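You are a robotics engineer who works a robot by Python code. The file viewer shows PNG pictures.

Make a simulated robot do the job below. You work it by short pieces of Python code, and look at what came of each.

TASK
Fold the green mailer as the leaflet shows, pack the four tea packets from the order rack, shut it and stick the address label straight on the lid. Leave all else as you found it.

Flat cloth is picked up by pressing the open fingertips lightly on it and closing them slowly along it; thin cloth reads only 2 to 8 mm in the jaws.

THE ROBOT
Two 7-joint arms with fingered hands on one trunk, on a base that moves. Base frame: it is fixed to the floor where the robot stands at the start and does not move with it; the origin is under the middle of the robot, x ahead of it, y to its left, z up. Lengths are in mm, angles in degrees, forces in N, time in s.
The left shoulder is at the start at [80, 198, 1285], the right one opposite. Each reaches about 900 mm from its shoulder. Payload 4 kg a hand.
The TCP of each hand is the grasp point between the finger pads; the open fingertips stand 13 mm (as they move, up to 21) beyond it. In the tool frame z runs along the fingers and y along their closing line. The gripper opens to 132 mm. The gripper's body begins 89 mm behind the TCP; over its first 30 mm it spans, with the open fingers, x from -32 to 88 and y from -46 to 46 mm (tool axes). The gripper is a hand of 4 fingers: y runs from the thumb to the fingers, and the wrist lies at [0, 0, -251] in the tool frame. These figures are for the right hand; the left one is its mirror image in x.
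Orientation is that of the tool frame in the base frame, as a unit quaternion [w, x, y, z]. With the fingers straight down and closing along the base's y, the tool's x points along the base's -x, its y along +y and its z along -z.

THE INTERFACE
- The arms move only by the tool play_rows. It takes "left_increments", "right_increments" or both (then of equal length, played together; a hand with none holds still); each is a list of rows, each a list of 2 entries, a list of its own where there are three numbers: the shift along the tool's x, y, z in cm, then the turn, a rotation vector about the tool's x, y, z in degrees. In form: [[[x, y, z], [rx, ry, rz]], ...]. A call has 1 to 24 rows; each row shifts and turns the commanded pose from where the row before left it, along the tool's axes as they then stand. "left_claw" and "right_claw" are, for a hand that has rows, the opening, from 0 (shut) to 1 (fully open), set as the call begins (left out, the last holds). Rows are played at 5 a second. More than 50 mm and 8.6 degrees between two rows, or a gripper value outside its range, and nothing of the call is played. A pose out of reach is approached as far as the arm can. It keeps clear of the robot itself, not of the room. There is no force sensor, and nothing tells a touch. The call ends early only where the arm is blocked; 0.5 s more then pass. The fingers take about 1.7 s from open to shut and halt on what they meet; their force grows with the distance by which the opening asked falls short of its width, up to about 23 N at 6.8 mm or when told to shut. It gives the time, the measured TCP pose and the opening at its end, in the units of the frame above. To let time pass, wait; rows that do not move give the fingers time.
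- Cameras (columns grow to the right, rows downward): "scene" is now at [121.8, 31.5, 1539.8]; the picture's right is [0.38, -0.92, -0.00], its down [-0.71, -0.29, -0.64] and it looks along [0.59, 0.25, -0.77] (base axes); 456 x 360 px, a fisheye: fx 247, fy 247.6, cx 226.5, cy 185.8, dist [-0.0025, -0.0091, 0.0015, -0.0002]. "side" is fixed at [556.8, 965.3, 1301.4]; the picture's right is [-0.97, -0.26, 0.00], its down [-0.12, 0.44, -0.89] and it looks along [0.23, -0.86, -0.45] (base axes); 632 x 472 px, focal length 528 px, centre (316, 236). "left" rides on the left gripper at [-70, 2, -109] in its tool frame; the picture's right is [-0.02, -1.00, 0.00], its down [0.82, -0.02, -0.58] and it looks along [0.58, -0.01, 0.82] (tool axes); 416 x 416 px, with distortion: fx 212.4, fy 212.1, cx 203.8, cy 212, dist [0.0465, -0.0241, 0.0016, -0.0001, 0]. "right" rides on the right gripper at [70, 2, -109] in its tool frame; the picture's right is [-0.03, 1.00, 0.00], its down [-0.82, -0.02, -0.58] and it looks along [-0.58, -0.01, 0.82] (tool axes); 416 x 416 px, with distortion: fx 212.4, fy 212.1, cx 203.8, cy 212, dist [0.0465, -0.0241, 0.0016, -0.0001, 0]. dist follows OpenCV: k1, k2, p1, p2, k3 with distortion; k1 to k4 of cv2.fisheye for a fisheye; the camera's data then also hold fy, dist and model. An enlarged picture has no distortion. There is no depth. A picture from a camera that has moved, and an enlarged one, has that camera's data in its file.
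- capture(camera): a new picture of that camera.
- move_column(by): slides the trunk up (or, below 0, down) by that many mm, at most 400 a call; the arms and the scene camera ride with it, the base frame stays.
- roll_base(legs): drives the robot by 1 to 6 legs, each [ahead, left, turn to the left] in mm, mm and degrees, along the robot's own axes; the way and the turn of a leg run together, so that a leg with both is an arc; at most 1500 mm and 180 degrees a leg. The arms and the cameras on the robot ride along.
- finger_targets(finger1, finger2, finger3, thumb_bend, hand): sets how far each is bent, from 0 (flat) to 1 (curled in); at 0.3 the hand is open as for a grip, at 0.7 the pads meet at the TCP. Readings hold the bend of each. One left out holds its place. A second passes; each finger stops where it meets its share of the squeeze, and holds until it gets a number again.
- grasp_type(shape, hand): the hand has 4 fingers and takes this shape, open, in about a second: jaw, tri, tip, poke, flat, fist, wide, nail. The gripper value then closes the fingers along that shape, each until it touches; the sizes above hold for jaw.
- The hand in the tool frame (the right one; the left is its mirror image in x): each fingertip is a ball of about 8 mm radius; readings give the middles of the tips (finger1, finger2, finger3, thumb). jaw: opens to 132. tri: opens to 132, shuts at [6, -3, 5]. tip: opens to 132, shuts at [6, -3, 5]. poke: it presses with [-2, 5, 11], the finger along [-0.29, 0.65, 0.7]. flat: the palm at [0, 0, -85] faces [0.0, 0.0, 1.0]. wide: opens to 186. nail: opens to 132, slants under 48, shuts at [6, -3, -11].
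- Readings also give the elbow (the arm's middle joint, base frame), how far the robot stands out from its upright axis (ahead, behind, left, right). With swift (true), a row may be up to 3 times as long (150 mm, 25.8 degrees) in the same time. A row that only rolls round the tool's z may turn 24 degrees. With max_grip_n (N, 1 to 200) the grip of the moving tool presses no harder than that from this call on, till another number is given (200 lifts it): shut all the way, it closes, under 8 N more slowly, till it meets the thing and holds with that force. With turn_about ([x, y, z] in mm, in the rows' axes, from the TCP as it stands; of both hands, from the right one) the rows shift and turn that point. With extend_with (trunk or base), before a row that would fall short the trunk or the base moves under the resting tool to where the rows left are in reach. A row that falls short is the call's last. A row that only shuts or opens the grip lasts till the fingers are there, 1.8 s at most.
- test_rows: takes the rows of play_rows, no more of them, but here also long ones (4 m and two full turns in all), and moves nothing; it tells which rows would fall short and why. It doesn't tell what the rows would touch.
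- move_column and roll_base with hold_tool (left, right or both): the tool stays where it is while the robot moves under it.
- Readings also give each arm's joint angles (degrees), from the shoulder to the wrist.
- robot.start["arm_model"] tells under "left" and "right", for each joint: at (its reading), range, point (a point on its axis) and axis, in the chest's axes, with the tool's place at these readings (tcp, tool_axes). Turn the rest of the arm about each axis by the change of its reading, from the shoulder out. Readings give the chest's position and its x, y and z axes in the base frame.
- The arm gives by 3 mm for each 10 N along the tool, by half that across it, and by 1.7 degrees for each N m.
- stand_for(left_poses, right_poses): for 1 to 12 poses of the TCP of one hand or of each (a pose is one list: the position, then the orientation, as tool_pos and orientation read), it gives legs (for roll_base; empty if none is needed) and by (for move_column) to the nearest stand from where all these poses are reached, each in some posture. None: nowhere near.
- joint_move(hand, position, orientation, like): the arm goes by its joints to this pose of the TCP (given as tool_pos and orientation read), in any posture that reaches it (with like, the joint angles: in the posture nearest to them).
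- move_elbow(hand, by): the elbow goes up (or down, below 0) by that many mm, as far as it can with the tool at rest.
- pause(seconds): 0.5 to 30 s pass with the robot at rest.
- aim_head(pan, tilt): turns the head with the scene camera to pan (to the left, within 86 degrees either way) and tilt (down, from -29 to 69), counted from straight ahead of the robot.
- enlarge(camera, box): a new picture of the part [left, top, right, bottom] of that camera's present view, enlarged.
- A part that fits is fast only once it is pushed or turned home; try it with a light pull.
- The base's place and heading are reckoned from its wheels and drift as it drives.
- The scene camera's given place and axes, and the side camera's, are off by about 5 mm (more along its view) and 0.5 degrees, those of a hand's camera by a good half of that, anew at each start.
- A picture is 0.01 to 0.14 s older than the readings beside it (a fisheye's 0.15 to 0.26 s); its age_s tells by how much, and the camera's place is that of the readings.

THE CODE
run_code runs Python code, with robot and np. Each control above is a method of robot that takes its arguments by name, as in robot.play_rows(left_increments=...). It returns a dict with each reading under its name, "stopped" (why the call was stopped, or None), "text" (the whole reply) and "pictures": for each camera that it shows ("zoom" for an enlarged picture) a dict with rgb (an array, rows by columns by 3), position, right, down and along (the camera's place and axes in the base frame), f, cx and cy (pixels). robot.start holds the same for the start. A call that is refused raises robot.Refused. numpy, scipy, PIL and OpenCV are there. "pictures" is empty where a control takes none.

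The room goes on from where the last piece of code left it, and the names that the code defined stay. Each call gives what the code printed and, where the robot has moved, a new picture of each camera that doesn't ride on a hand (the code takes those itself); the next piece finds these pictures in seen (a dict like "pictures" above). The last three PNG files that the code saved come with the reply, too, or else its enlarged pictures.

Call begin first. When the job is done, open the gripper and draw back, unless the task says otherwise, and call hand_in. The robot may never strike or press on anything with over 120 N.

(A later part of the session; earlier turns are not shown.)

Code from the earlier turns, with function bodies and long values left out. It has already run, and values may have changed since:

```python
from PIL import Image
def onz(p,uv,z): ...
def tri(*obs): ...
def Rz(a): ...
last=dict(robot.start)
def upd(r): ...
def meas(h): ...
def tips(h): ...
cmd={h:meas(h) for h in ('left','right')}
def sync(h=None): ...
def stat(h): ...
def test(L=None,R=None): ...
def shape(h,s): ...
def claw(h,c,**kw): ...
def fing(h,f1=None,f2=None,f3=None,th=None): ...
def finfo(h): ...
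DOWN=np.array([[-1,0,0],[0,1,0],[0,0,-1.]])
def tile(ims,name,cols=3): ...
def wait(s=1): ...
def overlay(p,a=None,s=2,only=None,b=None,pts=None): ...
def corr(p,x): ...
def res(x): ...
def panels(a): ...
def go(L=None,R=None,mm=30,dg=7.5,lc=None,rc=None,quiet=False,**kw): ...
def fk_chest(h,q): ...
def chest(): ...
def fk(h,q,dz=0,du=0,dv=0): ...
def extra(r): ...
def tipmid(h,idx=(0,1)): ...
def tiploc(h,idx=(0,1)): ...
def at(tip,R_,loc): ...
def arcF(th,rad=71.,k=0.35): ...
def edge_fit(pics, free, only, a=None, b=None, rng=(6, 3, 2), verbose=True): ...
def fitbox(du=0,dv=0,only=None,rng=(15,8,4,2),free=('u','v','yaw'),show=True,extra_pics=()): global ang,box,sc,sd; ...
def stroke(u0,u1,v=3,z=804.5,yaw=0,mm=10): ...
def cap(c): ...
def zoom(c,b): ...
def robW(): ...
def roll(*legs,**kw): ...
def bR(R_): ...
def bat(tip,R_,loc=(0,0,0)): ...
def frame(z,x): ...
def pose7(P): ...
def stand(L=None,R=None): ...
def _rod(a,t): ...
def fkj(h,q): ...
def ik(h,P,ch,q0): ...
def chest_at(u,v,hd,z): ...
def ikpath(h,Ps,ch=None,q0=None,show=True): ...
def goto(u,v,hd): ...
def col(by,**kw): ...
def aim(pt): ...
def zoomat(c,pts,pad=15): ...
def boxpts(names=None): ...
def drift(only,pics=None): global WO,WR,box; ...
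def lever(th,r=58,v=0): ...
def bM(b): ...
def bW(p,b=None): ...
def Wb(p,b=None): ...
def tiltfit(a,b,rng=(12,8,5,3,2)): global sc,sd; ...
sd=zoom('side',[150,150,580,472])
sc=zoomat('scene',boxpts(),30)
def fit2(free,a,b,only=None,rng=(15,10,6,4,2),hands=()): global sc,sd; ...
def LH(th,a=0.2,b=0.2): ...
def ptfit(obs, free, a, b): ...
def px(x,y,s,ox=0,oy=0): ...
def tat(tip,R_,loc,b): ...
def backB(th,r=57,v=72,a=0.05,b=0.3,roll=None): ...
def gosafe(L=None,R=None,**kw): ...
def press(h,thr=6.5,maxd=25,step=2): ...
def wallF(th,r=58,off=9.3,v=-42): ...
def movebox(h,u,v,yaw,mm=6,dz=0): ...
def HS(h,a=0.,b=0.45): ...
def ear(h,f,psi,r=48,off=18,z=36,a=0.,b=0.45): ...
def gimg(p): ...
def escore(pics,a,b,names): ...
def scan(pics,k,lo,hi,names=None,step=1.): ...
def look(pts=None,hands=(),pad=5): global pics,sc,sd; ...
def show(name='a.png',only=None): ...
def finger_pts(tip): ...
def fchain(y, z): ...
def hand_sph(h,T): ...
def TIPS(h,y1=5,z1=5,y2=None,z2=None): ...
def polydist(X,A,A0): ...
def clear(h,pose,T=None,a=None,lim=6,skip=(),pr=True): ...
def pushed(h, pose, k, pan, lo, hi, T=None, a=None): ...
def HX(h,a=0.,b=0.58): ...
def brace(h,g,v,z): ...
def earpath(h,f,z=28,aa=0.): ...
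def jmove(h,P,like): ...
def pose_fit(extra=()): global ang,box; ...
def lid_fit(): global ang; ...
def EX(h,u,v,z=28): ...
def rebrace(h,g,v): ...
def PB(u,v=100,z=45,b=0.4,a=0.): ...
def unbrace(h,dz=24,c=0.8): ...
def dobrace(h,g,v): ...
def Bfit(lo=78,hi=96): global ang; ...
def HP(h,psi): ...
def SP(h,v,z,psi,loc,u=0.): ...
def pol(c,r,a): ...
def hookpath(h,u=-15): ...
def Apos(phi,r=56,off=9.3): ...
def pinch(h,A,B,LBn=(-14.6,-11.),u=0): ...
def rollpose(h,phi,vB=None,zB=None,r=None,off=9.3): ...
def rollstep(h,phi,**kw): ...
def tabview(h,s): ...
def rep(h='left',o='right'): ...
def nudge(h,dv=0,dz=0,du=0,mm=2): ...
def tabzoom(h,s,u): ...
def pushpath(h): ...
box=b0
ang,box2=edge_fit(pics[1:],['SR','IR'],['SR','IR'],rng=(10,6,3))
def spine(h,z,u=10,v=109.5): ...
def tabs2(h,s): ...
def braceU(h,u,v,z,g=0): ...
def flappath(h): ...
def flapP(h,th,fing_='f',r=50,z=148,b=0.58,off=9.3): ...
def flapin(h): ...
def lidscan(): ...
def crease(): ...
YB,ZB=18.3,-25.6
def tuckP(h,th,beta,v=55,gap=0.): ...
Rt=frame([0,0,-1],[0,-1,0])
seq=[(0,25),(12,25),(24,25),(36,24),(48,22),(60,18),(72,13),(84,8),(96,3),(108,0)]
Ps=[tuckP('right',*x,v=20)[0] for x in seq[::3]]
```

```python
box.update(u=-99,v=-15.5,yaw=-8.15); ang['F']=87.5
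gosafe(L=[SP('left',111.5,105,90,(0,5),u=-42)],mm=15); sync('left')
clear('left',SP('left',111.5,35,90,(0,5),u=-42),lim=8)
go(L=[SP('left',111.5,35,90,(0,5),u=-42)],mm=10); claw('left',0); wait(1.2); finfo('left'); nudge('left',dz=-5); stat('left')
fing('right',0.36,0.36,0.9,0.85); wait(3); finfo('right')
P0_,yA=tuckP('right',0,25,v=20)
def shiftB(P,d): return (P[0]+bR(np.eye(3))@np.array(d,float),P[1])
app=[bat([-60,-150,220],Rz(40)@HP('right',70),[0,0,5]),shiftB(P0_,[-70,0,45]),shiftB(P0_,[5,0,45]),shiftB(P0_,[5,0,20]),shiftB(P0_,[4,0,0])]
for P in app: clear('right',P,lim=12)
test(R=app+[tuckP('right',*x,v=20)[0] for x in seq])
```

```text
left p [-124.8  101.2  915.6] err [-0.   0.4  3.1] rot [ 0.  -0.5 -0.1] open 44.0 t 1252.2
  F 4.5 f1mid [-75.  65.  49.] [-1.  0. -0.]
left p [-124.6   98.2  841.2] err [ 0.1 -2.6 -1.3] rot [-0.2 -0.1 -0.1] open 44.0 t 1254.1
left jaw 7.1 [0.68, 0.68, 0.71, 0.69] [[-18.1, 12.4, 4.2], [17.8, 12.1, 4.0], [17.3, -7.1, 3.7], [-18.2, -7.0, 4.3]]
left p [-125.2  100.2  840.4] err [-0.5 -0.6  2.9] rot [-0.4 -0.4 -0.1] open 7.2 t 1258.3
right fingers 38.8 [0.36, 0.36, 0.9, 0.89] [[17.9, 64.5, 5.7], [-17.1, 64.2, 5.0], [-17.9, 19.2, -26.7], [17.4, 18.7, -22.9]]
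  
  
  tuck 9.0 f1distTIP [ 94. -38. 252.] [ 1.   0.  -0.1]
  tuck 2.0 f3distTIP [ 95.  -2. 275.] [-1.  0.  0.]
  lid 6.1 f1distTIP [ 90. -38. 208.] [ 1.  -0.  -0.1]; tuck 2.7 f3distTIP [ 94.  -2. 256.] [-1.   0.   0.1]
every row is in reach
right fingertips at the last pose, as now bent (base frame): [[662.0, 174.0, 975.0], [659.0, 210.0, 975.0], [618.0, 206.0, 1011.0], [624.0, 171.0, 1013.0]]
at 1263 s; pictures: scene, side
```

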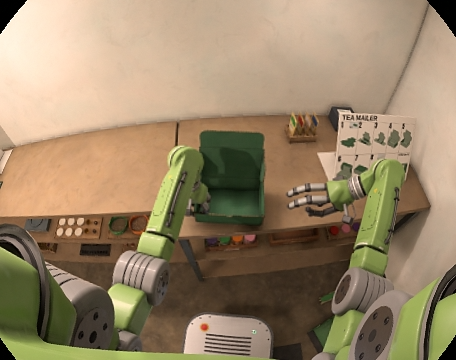

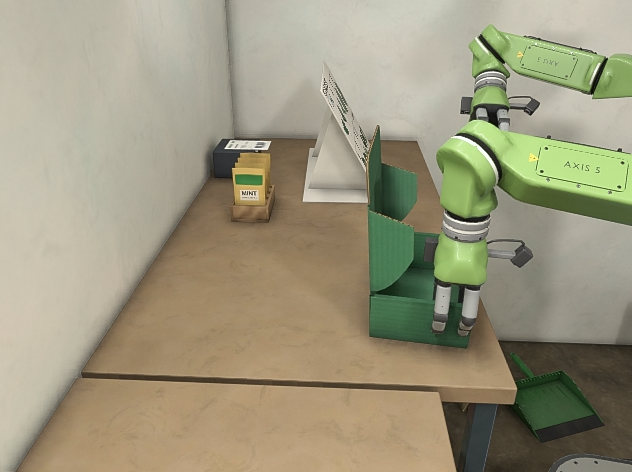

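```python
gosafe(R=app[:2],mm=20); sync('right')
go(R=[shiftB(P0_,[6,0,46])],mm=8); go(R=[shiftB(P0_,[6,0,20]),shiftB(P0_,[5,0,0])],mm=5); print(Wb(tips('right')))
TREG=np.array([[-60,-110,130],[-60,110,130],[120,110,130],[120,-110,130],[120,-110,330],[120,110,330],[-60,110,330]])
look(TREG,hands=['right']); show(only=['lid','tuck'])
```

```text
right p [ -44.5  -42.3 1084.2] err [-1.   1.4  0.4] rot [-0.4  0.   0.1] open 38.9 t 1267.8
right p [  31.   -54.9 1084.6] err [-0.7 -0.5 -0.2] rot [ 0.2 -0.2 -0. ] open 38.9 t 1270.2
right p [  30.3  -54.6 1039.1] err [-0.5 -0.3  0.3] rot [ 0.1 -0.4 -0. ] open 38.9 t 1273.3
[[ 75.  -38.2 208.7]
 [ 75.1  -3.2 209.6]
 [106.2  -2.5 255. ]
 [108.  -37.8 251.5]]
at 1273 s; pictures: scene, side, a.png
```

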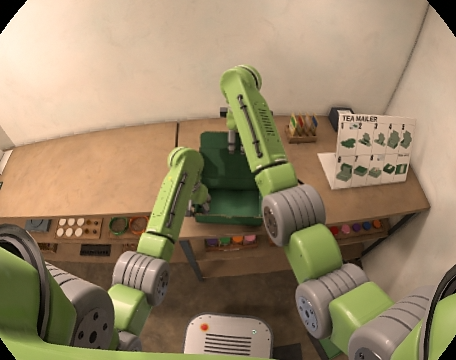

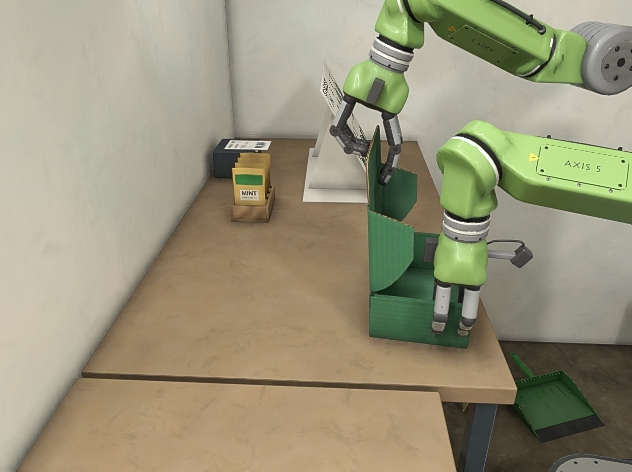

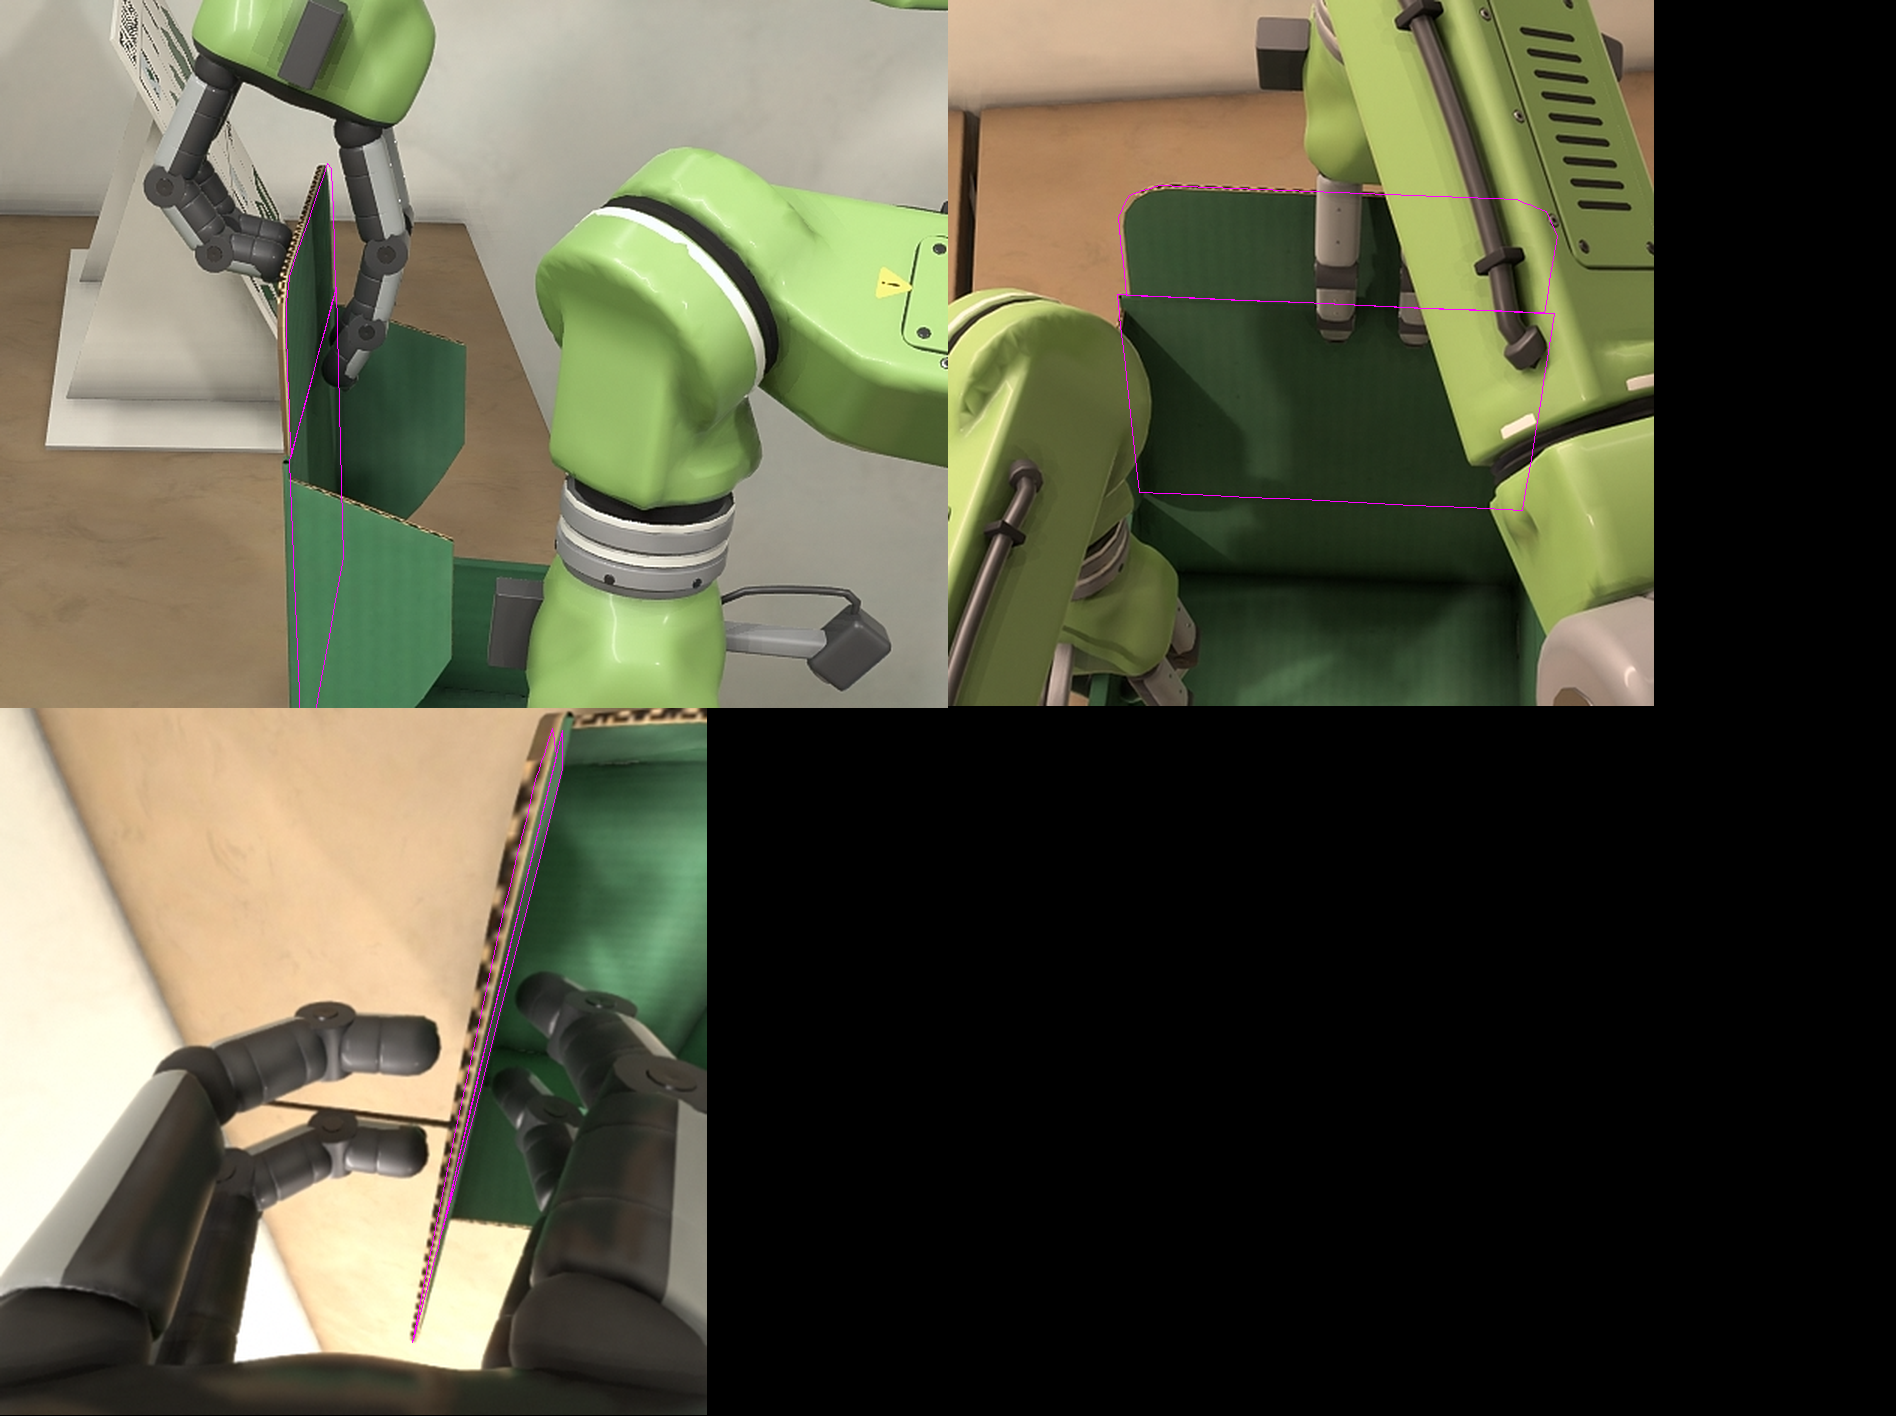

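```python
def tuckstep(th,be,h='right',v=20):
    P,yA=tuckP(h,th,be,v=v); b=0.3+(74-yA)/165
    go(R=[P],mm=4,dg=2.5,quiet=True)
    if abs(b-last[h+'_bend'][0])>0.008: fing(h,b,b)
    t=Wb(tips(h)); print(th,round(yA),'A',t[:2].mean(0)[[0,2]],'B',t[2,[0,2]],t[3,[0,2]],'err',meas(h)[0]-cmd[h][0],last[h+'_bend'],'L',meas('left')[0]-cmd['left'][0])
for th,be in seq[:6]: tuckstep(th,be)
look(TREG,hands=['right']); a2={**ang,'tuck':58}
tile([overlay(sd,a2,s=1.5,only=['lid','tuck','F']),overlay(pics[2],a2,s=2,only=['lid','tuck'])],'a.png')
```

```text
0 53 A [ 79.9 213.7] B [102.9 255.9] [105.8 251.5] err [1.3 0.6 1.2] [0.41, 0.41, 0.9, 0.88] L [ 0.  -0.4  2.7]
12 53 A [ 79.3 211.8] B [ 93.1 256.9] [ 95.9 253.6] err [-0.   0.3  0.9] [0.42, 0.42, 0.9, 0.88] L [ 0.1 -0.3  2.7]
24 53 A [ 79.4 209. ] B [ 84.5 257.1] [ 85.6 254.8] err [-0.5  0.4  0.1] [0.42, 0.42, 0.9, 0.86] L [ 1.2 -1.1  3.3]
36 52 A [ 80.9 208.9] B [ 76.  253.3] [ 74.1 256.8] err [-0.3 -0.4  0.9] [0.43, 0.43, 0.89, 0.88] L [ 1.6 -1.2  3.4]
48 51 A [ 78.  206.9] B [ 65.5 251. ] [ 71.1 252.5] err [-1.2 -0.6  1.7] [0.43, 0.43, 0.89, 0.82] L [ 1.6 -1.2  3.4]
60 48 A [ 76.7 206. ] B [ 54.6 244.4] [ 55.4 244.2] err [-1.5 -0.1  1.4] [0.44, 0.45, 0.91, 0.87] L [ 1.5 -1.3  3.4]
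at 1287 s; pictures: scene, side, a.png
```

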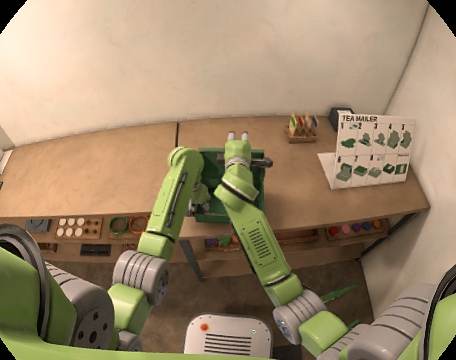

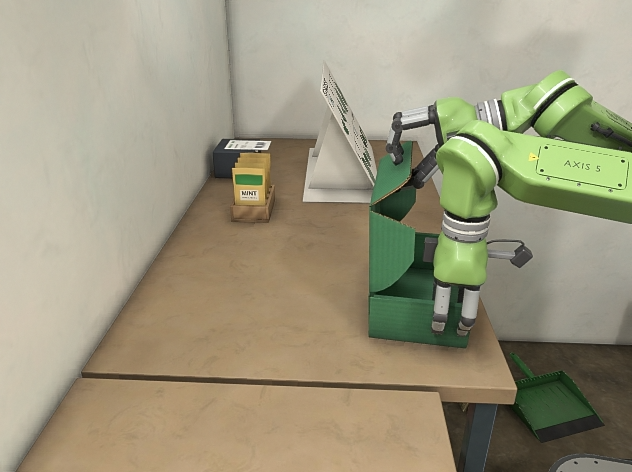

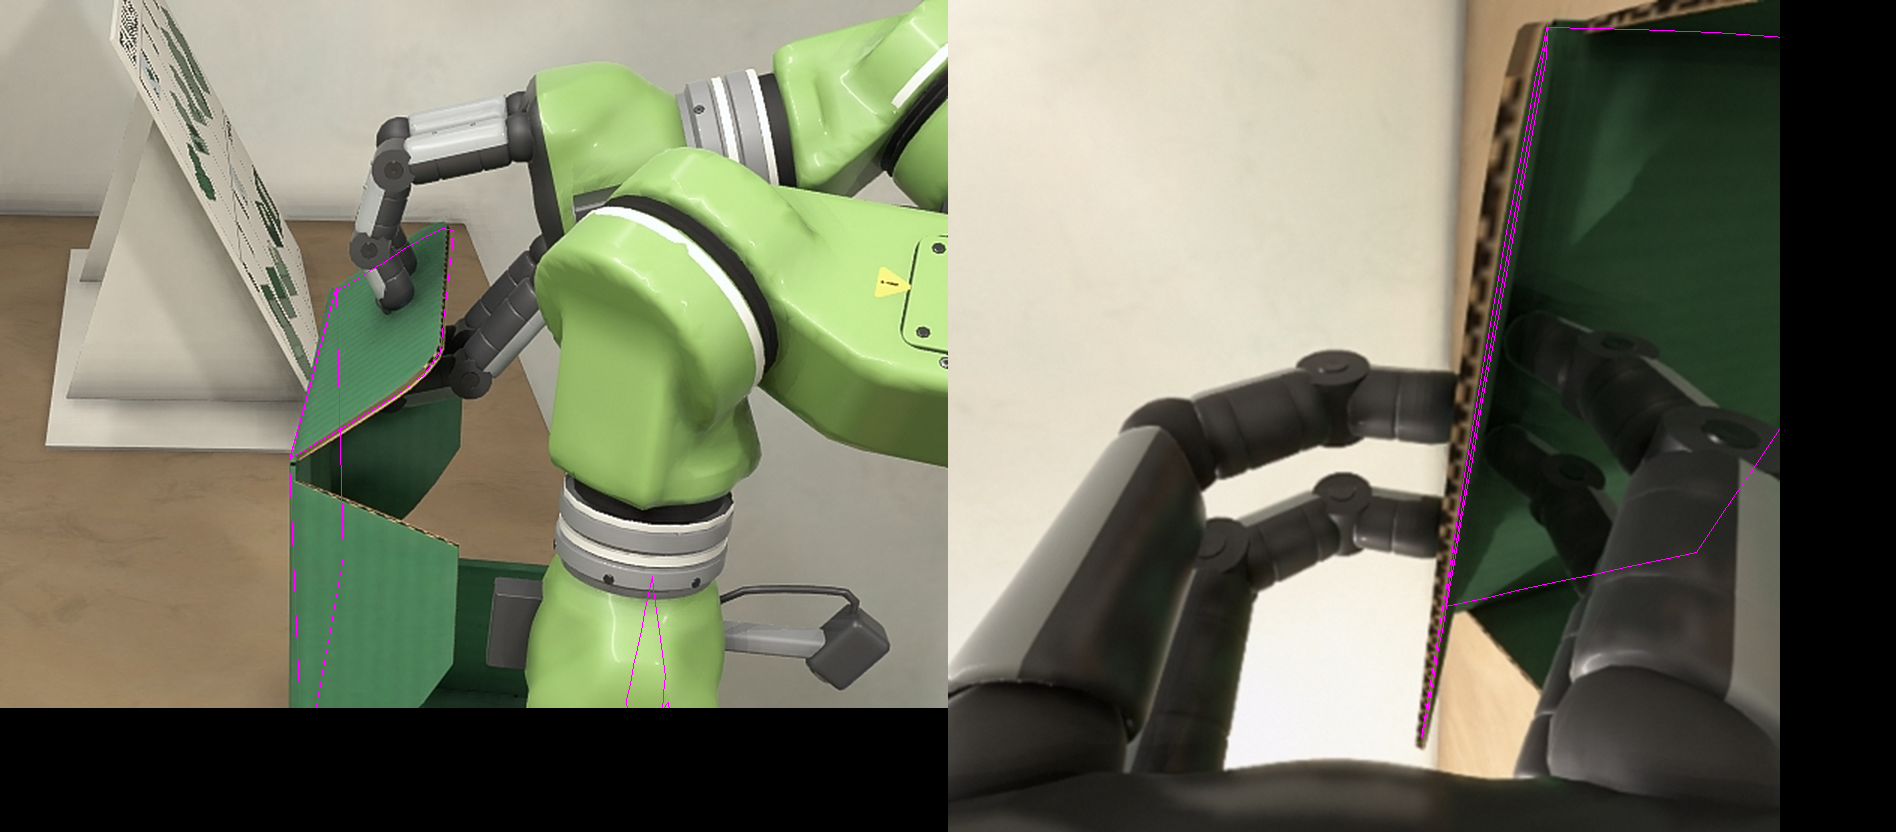

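```python
for th,be in [(72,14),(82,10),(92,6),(102,3)]: tuckstep(th,be)
look(TREG,hands=['right']); ang['tuck']=100; scan([sd,pics[2]],'tuck',85,115)
tile([overlay(sd,s=1.5,only=['lid','tuck','F']),overlay(pics[2],s=2,only=['lid','tuck'])],'b.png')
for th,be in [(88,8),(76,13)]: tuckstep(th,be)
P,yA=tuckP('right',66,15,v=20,gap=8); go(R=[P],mm=4,dg=2.5,quiet=True); fing('right',0.33,0.33); wait(0.5)
look(TREG,hands=['right']); scan([sd,pics[2]],'tuck',50,90)
tile([overlay(sd,s=1.5,only=['lid','tuck','F']),overlay(pics[2],s=2,only=['lid','tuck'])],'a.png')
```

```text
72 45 A [ 78.6 205.2] B [ 56.7 241. ] [ 61.3 240.2] err [-0.5 -0.3  1.3] [0.48, 0.47, 0.87, 0.8] L [ 1.5 -1.3  3.4]
82 43 A [ 76.5 203.7] B [ 47.8 228.7] [ 45.6 230.5] err [-1.5 -0.3  1.1] [0.49, 0.49, 0.9, 0.89] L [ 1.6 -1.3  3.4]
92 40 A [ 76.8 201.6] B [ 44.5 221.1] [ 51.1 223.3] err [-1.4 -0.9  0.8] [0.5, 0.51, 0.91, 0.88] L [ 1.6 -1.3  3.4]
102 39 A [ 78.5 198.3] B [ 43.2 213.2] [ 50.5 215.6] err [-0.5 -0.8 -0.2] [0.51, 0.51, 0.91, 0.87] L [ 1.6 -1.3  3.4]
tuck 102.6 score 30.5 median 8.8
88 41 A [ 79.4 202.3] B [ 47.4 223.5] [ 49.2 223.4] err [ 0.6 -0.2 -0.5] [0.5, 0.5, 0.9, 0.87] L [ 1.6 -1.3  3.4]
76 44 A [ 80.3 202.6] B [ 55.1 233.2] [ 58.7 231. ] err [ 0.3 -0.8 -1.6] [0.48, 0.49, 0.88, 0.87] L [ 1.3 -2.   1.4]
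tuck 65.0 score 27.1 median 2.4
at 1304 s; pictures: scene, side, b.png, a.png
```

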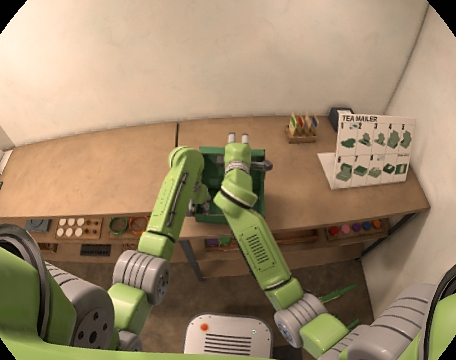

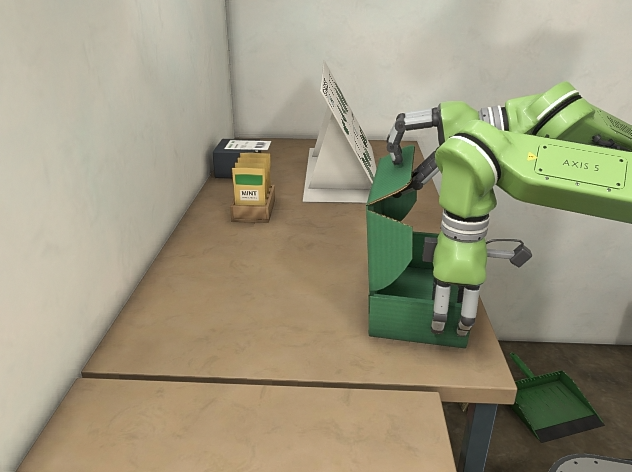

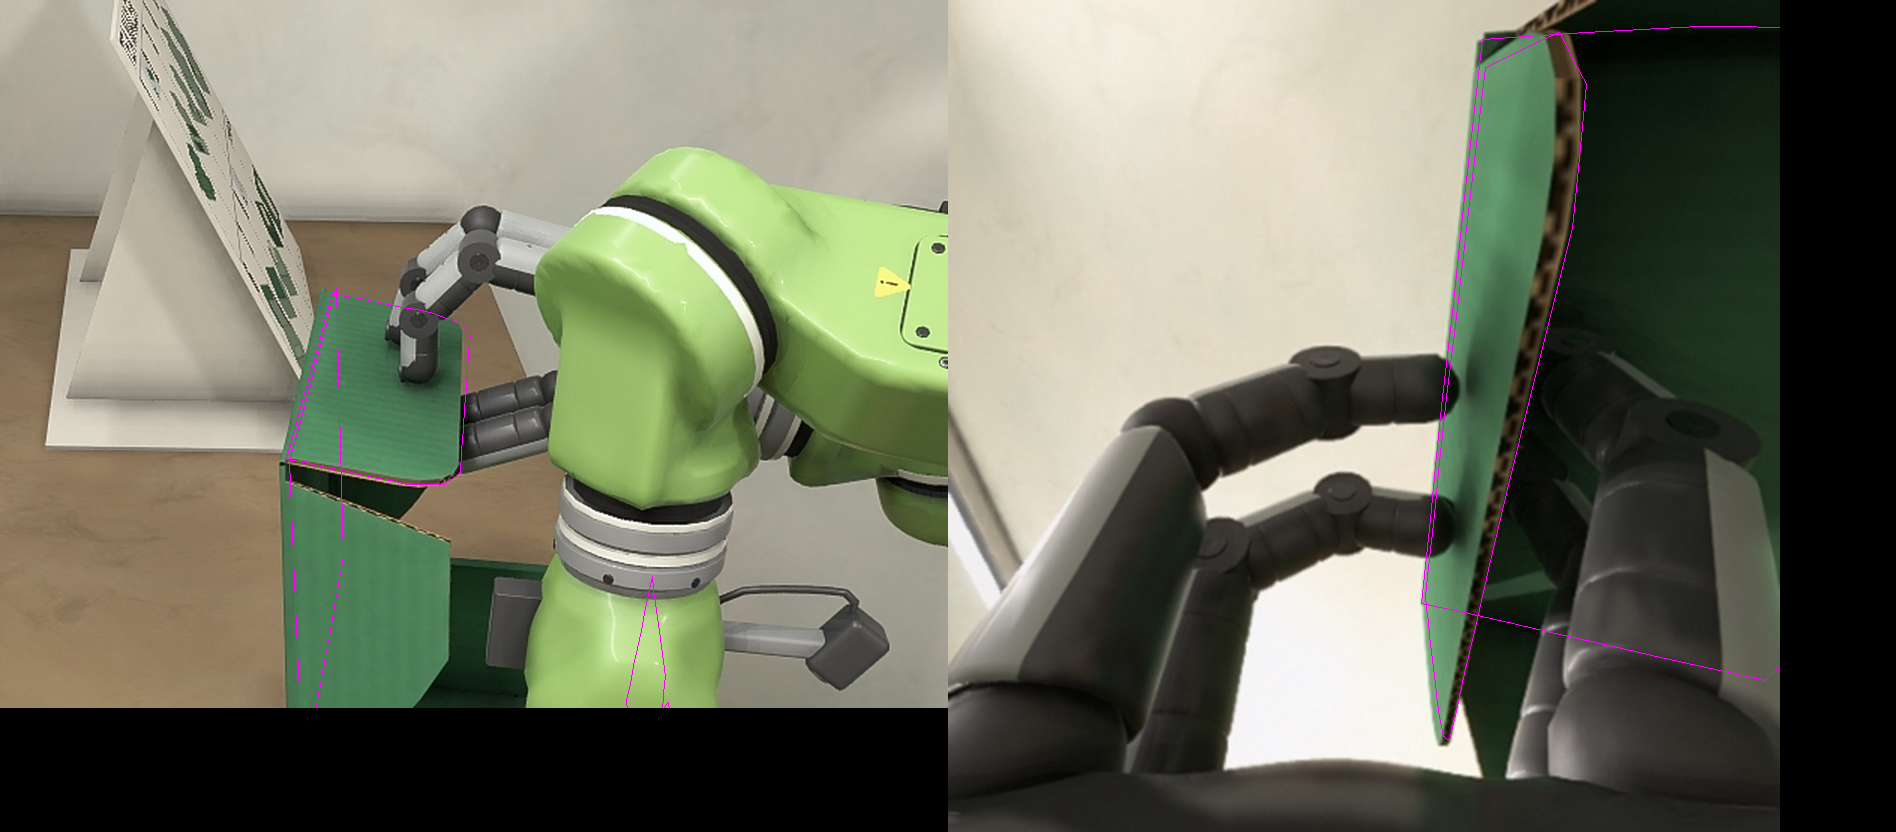

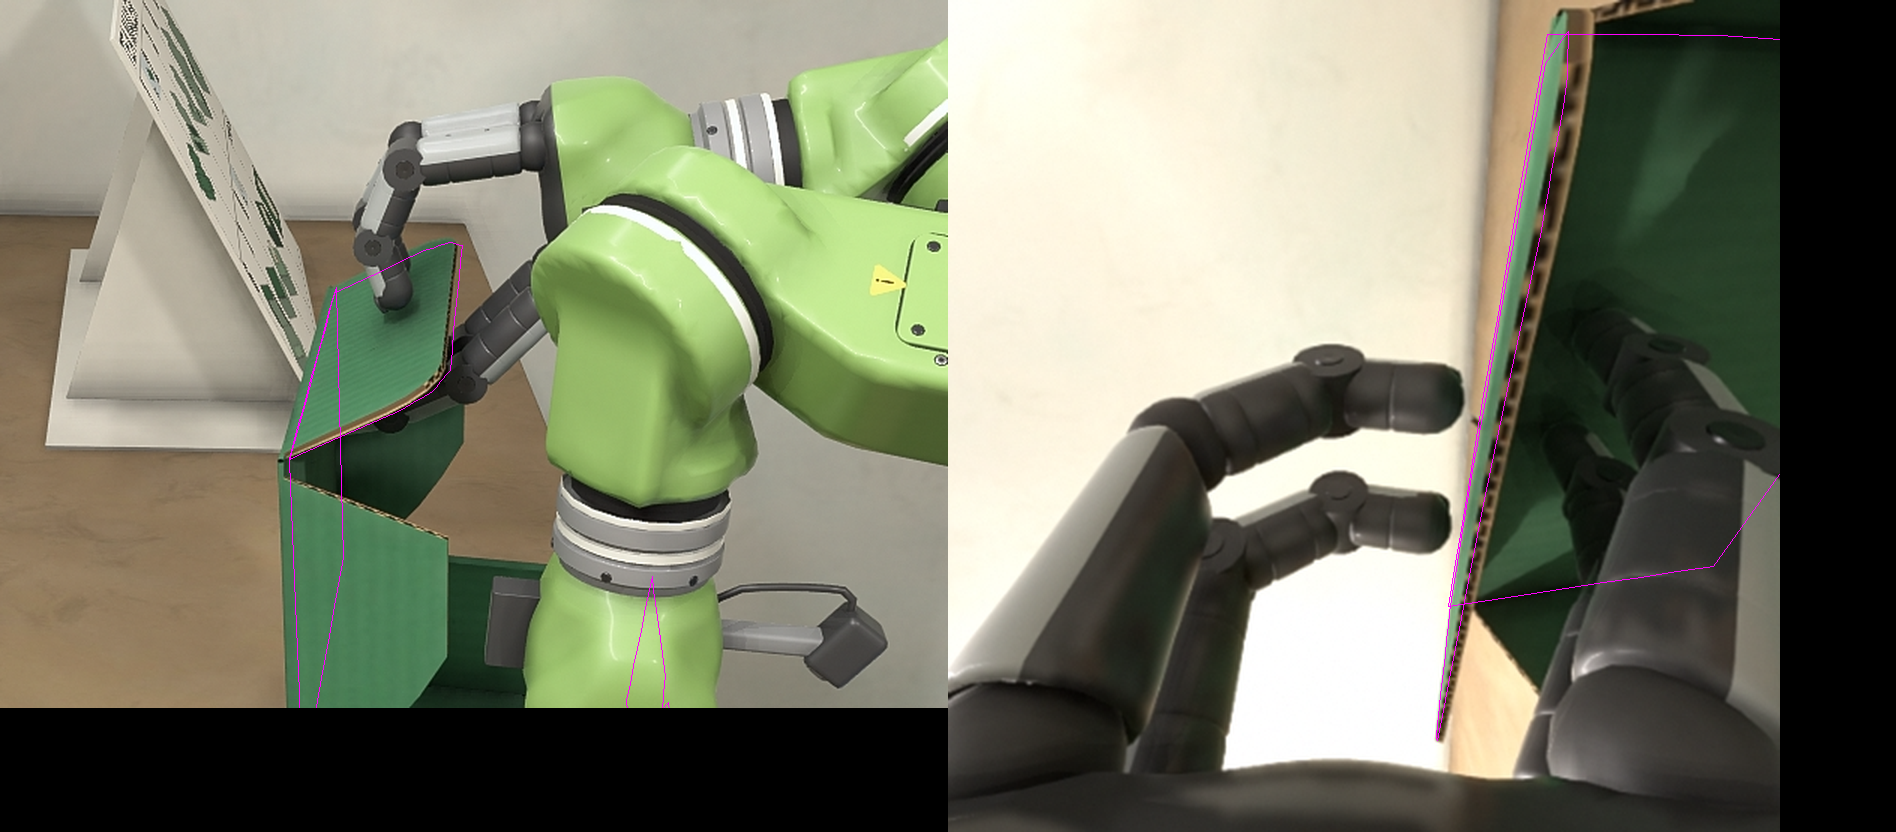

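```python
ang['tuck']=66
t=np.radians(60); d=np.array([-np.sin(t),0,np.cos(t)])
P1=shiftB(cmd['right'],d*85+[0,0,2])
gosafe(R=[P1],mm=8); sync('right')
claw('left',0.33); wait(1); sync('left'); go(L=[SP('left',111.5,105,90,(0,5),u=-42)],mm=12)
shape('right','jaw'); claw('right',0.2)
gosafe(L=[bat([-70,230,130],HP('left',60),[0,0,5])],R=[bat([-40,-190,200],frame([0.5,0.1,-1],[-0.6,-1,0]),[0,0,5])],mm=20); sync()
look(); a_,b_=edge_fit([sc],['u','v','yaw','lid'],['F','SL','SR','dL','dR','tuck','lid'],rng=(6,4,2)); show()
```

```text
right p [ -90.   -36.6 1101. ] err [ 0.1  0.4 -1.1] rot [ 0.4 -0.4 -0.2] open 44.2 t 1307.1
left p [-121.8  101.8  912.3] err [ 3.   0.9 -0.2] rot [-0.3 -0.2  0.1] open 43.0 t 1311.3
left p [-132.8  225.3  938.8] err [2.5 0.8 2. ] rot [-0.3  0.   0. ] open 43.0 t 1318.0
right p [-168.8 -199.6 1006.3] err [-1.  -1.6 -0.7] rot [-0.2  0.2 -0.1] open 25.7 t 1318.0
{'u': -99.7, 'v': -17.2, 'yaw': -8.5, 'lid': -1.8} n [255] med 0.32
at 1318 s; pictures: scene, side, a.png
```

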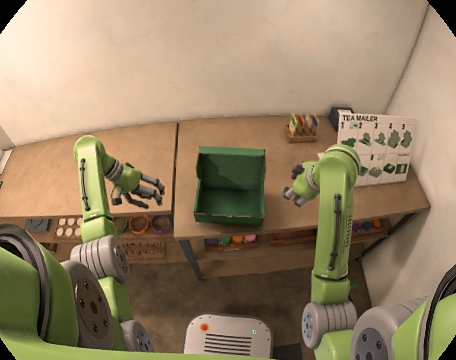

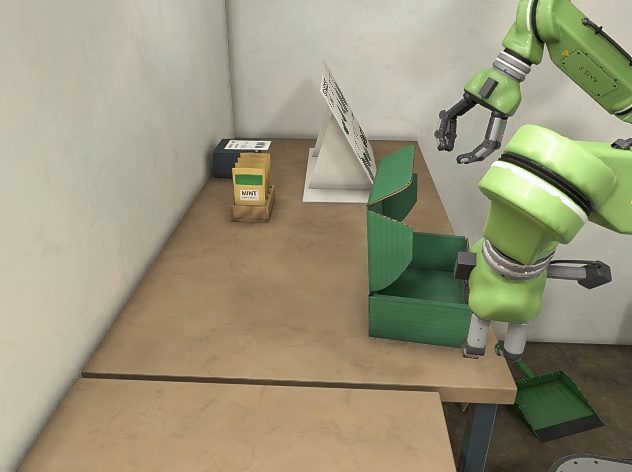

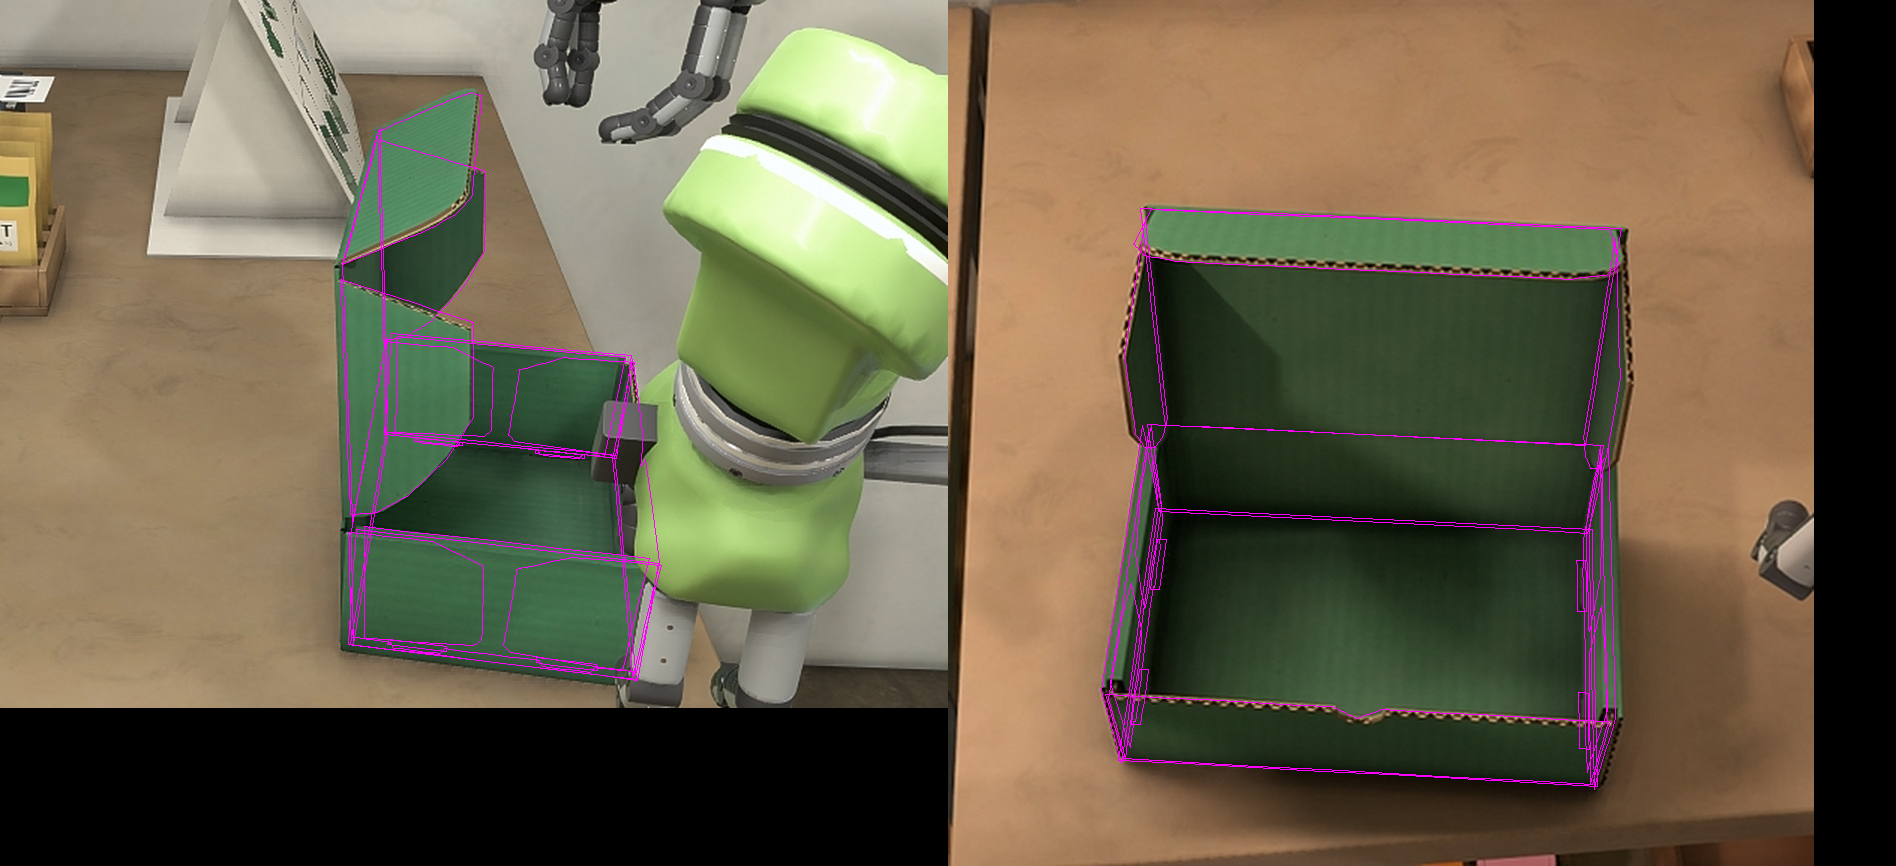

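```python
box.update(u=-99.5,v=-16.5,yaw=-8.4); ang.update(lid=-1.8)
upd(robot.aim_head(pan=-25,tilt=69)); fl=cap('scene')
Image.fromarray(fl['rgb']).resize((1368,1080),Image.LANCZOS).save('a.png')
aim([245,-400,860])
RK=np.array([[200,-290,800],[290,-450,800],[290,-290,930],[290,-450,930],[200,-450,800]])
zb=zoomat('scene',RK,3); zc=zoomat('side',RK,3)
tile([overlay(zb,s=2,only=[]),overlay(zc,s=1.5,only=[])],'b.png',2); print(zb['rgb'].shape,zc['rgb'].shape)
```

```text
(456, 456, 3) (472, 632, 3)
at 1321 s; pictures: scene, side, a.png, b.png
```

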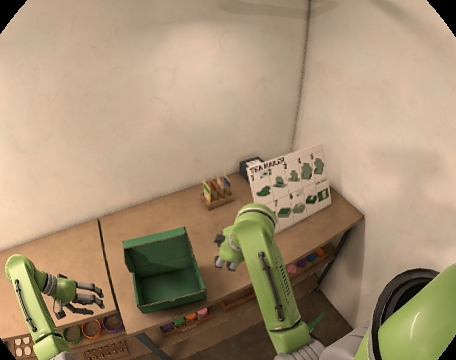

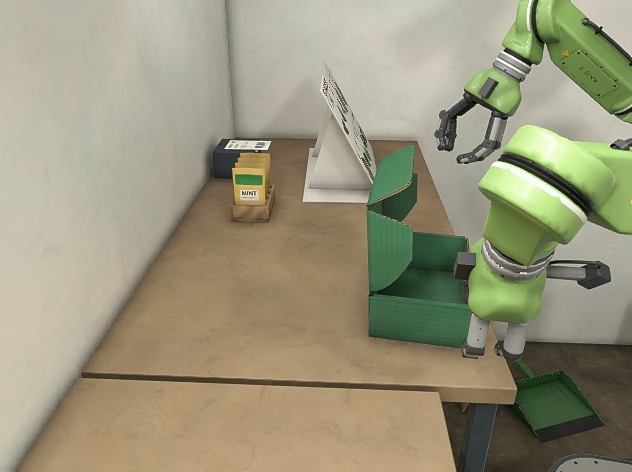

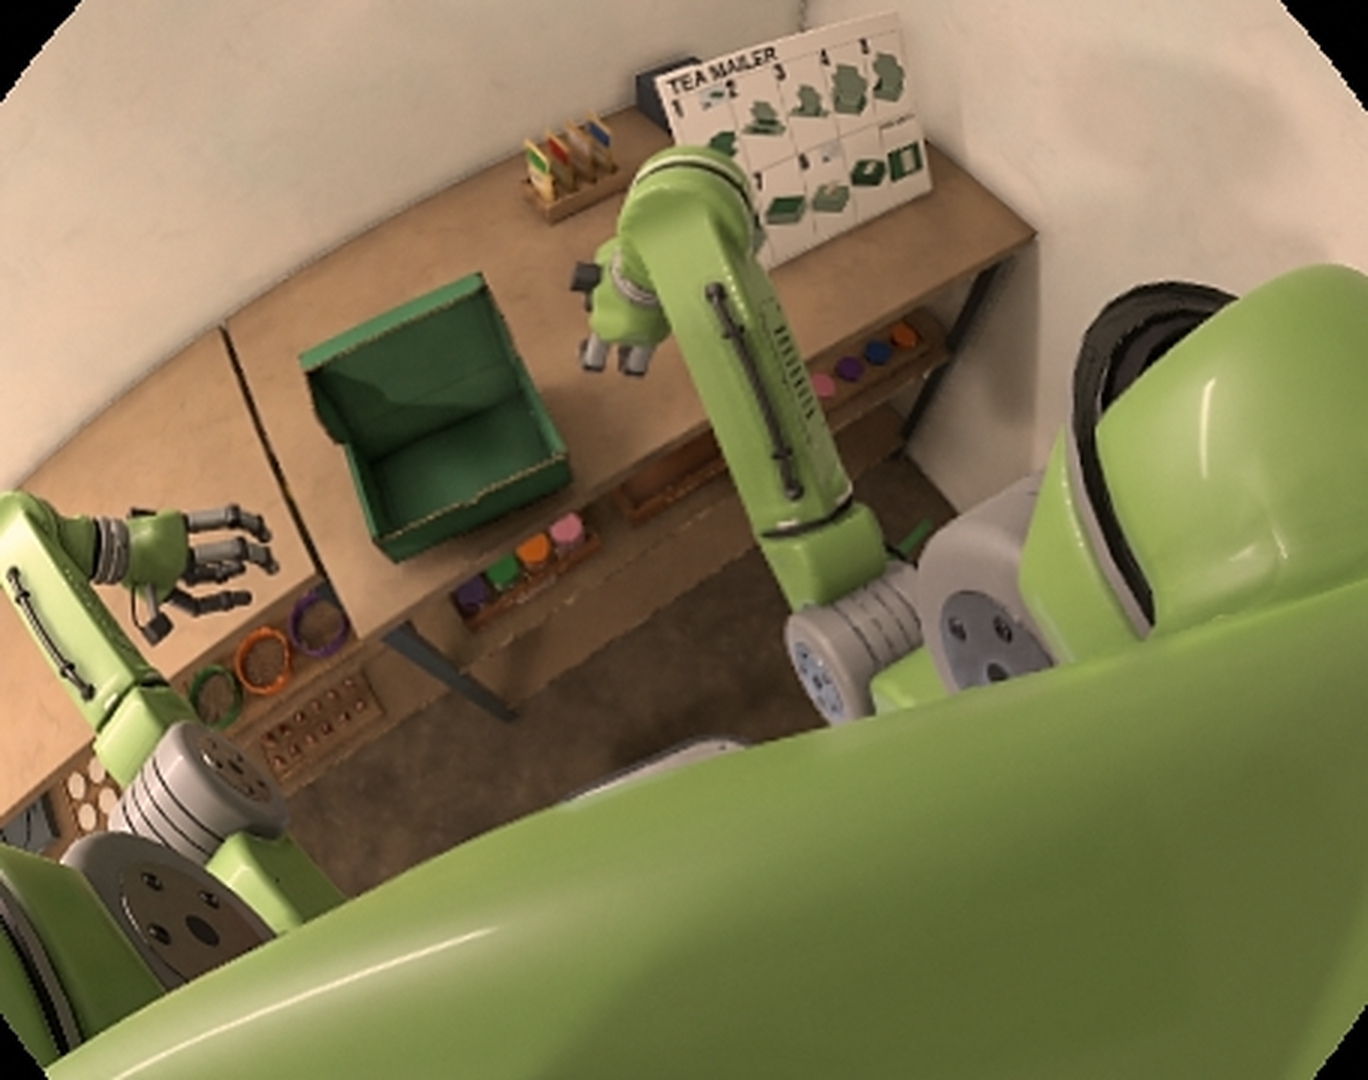

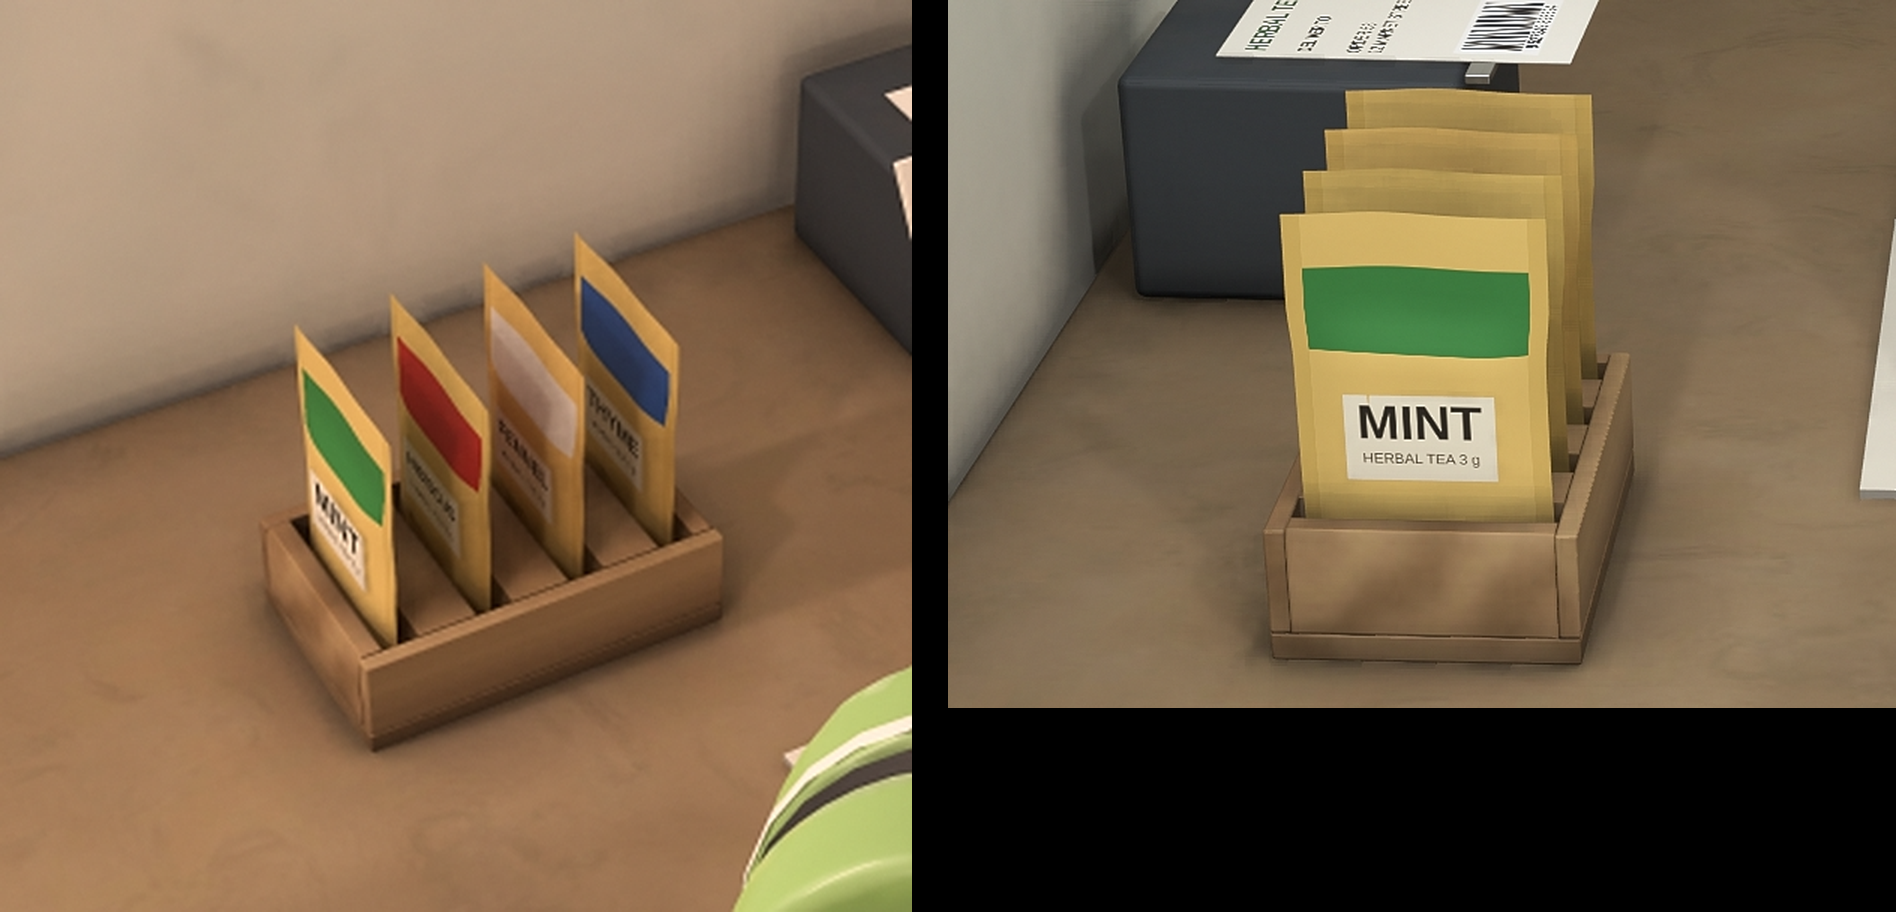

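```python
sf=cap('side')
print('dustpan',[np.round(onz(sf,p,10))[:2] for p in [(514,353),(562,372),(603,422),(540,443),(515,400)]])
print('brush',np.round(onz(fl,(930/3,522/3),15)), 'leg L',np.round(onz(fl,(510/3,715/3),0)),'leg R',np.round(onz(fl,(905/3,450/3),0)),'shelf edge',[np.round(onz(fl,(x/3,y/3),150)) for x,y in ((700,585),(560,675))])
print('base edge',[np.round(onz(sf,p,250)) for p in [(548,470),(560,459),(620,457)]],robW(),last['stands out'])
far_s=[(296,325),(391,294),(485,263),(576,233)]; near_s=[(390,442),(489,408),(583,375),(679,344)]
far_d=[(1280,214),(1303,171),(1325,130),(1346,91)]; near_d=[(1546,219),(1562,176),(1577,135),(1591,95)]
PK=[]
for i in range(4):
    c=[]
    for a,b in ((far_s[i],far_d[i]),(near_s[i],near_d[i])):
        X,e=tri((zb,(a[0]/2-.25,a[1]/2-.25)),(zc,((b[0]-948)/1.5-.17,b[1]/1.5-.17))); c.append(X); print(X,e,end=' ')
    PK.append(c); print()
for a,b in (((372,750),(1583,663)),((369,660),(1577,538)),((722,533),(1629,354)),((262,523),(1266,532))):
    print(tri((zb,(a[0]/2,a[1]/2)),(zc,((b[0]-948)/1.5,b[1]/1.5))))
```

```text
dustpan [array([-627., -868.]), array([-770., -771.]), array([-817., -539.]), array([-587., -442.]), array([-562., -621.])]
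brush [-358. -874.   15.] leg L [-170.  168.    0.] leg R [-174. -962.    0.] shelf edge [array([-203., -306.,  150.]), array([-196.,   26.,  150.])]
base edge [array([-464., -142.,  250.]), array([-503., -175.,  250.]), array([-651., -190.,  250.])] (array([-655.3,   39.6]), np.float64(-10.38469967602875)) [571.0, 275.0, 462.0, 275.0]
[ 277.9 -322.4  918.5] [0.7, 0.7] [ 208.6 -323.6  919. ] [0.2, 0.2] 
[ 278.4 -356.5  918.5] [0.7, 0.7] [ 209.1 -358.2  918.8] [0.2, 0.2] 
[ 278.9 -391.2  918.4] [0.6, 0.6] [ 209.6 -391.7  919. ] [0.2, 0.2] 
[ 279.4 -425.4  918.5] [0.5, 0.5] [ 210.1 -426.8  918.7] [0.2, 0.2] 
(array([ 200.9, -308.1,  798. ]), [0.0, 0.0])
(array([ 202.3, -309.7,  835.3]), [1.3, 1.3])
(array([ 203.9, -441.4,  835.2]), [0.3, 0.3])
(array([ 284.3, -307.4,  834. ]), [0.8, 0.8])
at 1321 s; pictures: none, as the robot has not moved
```

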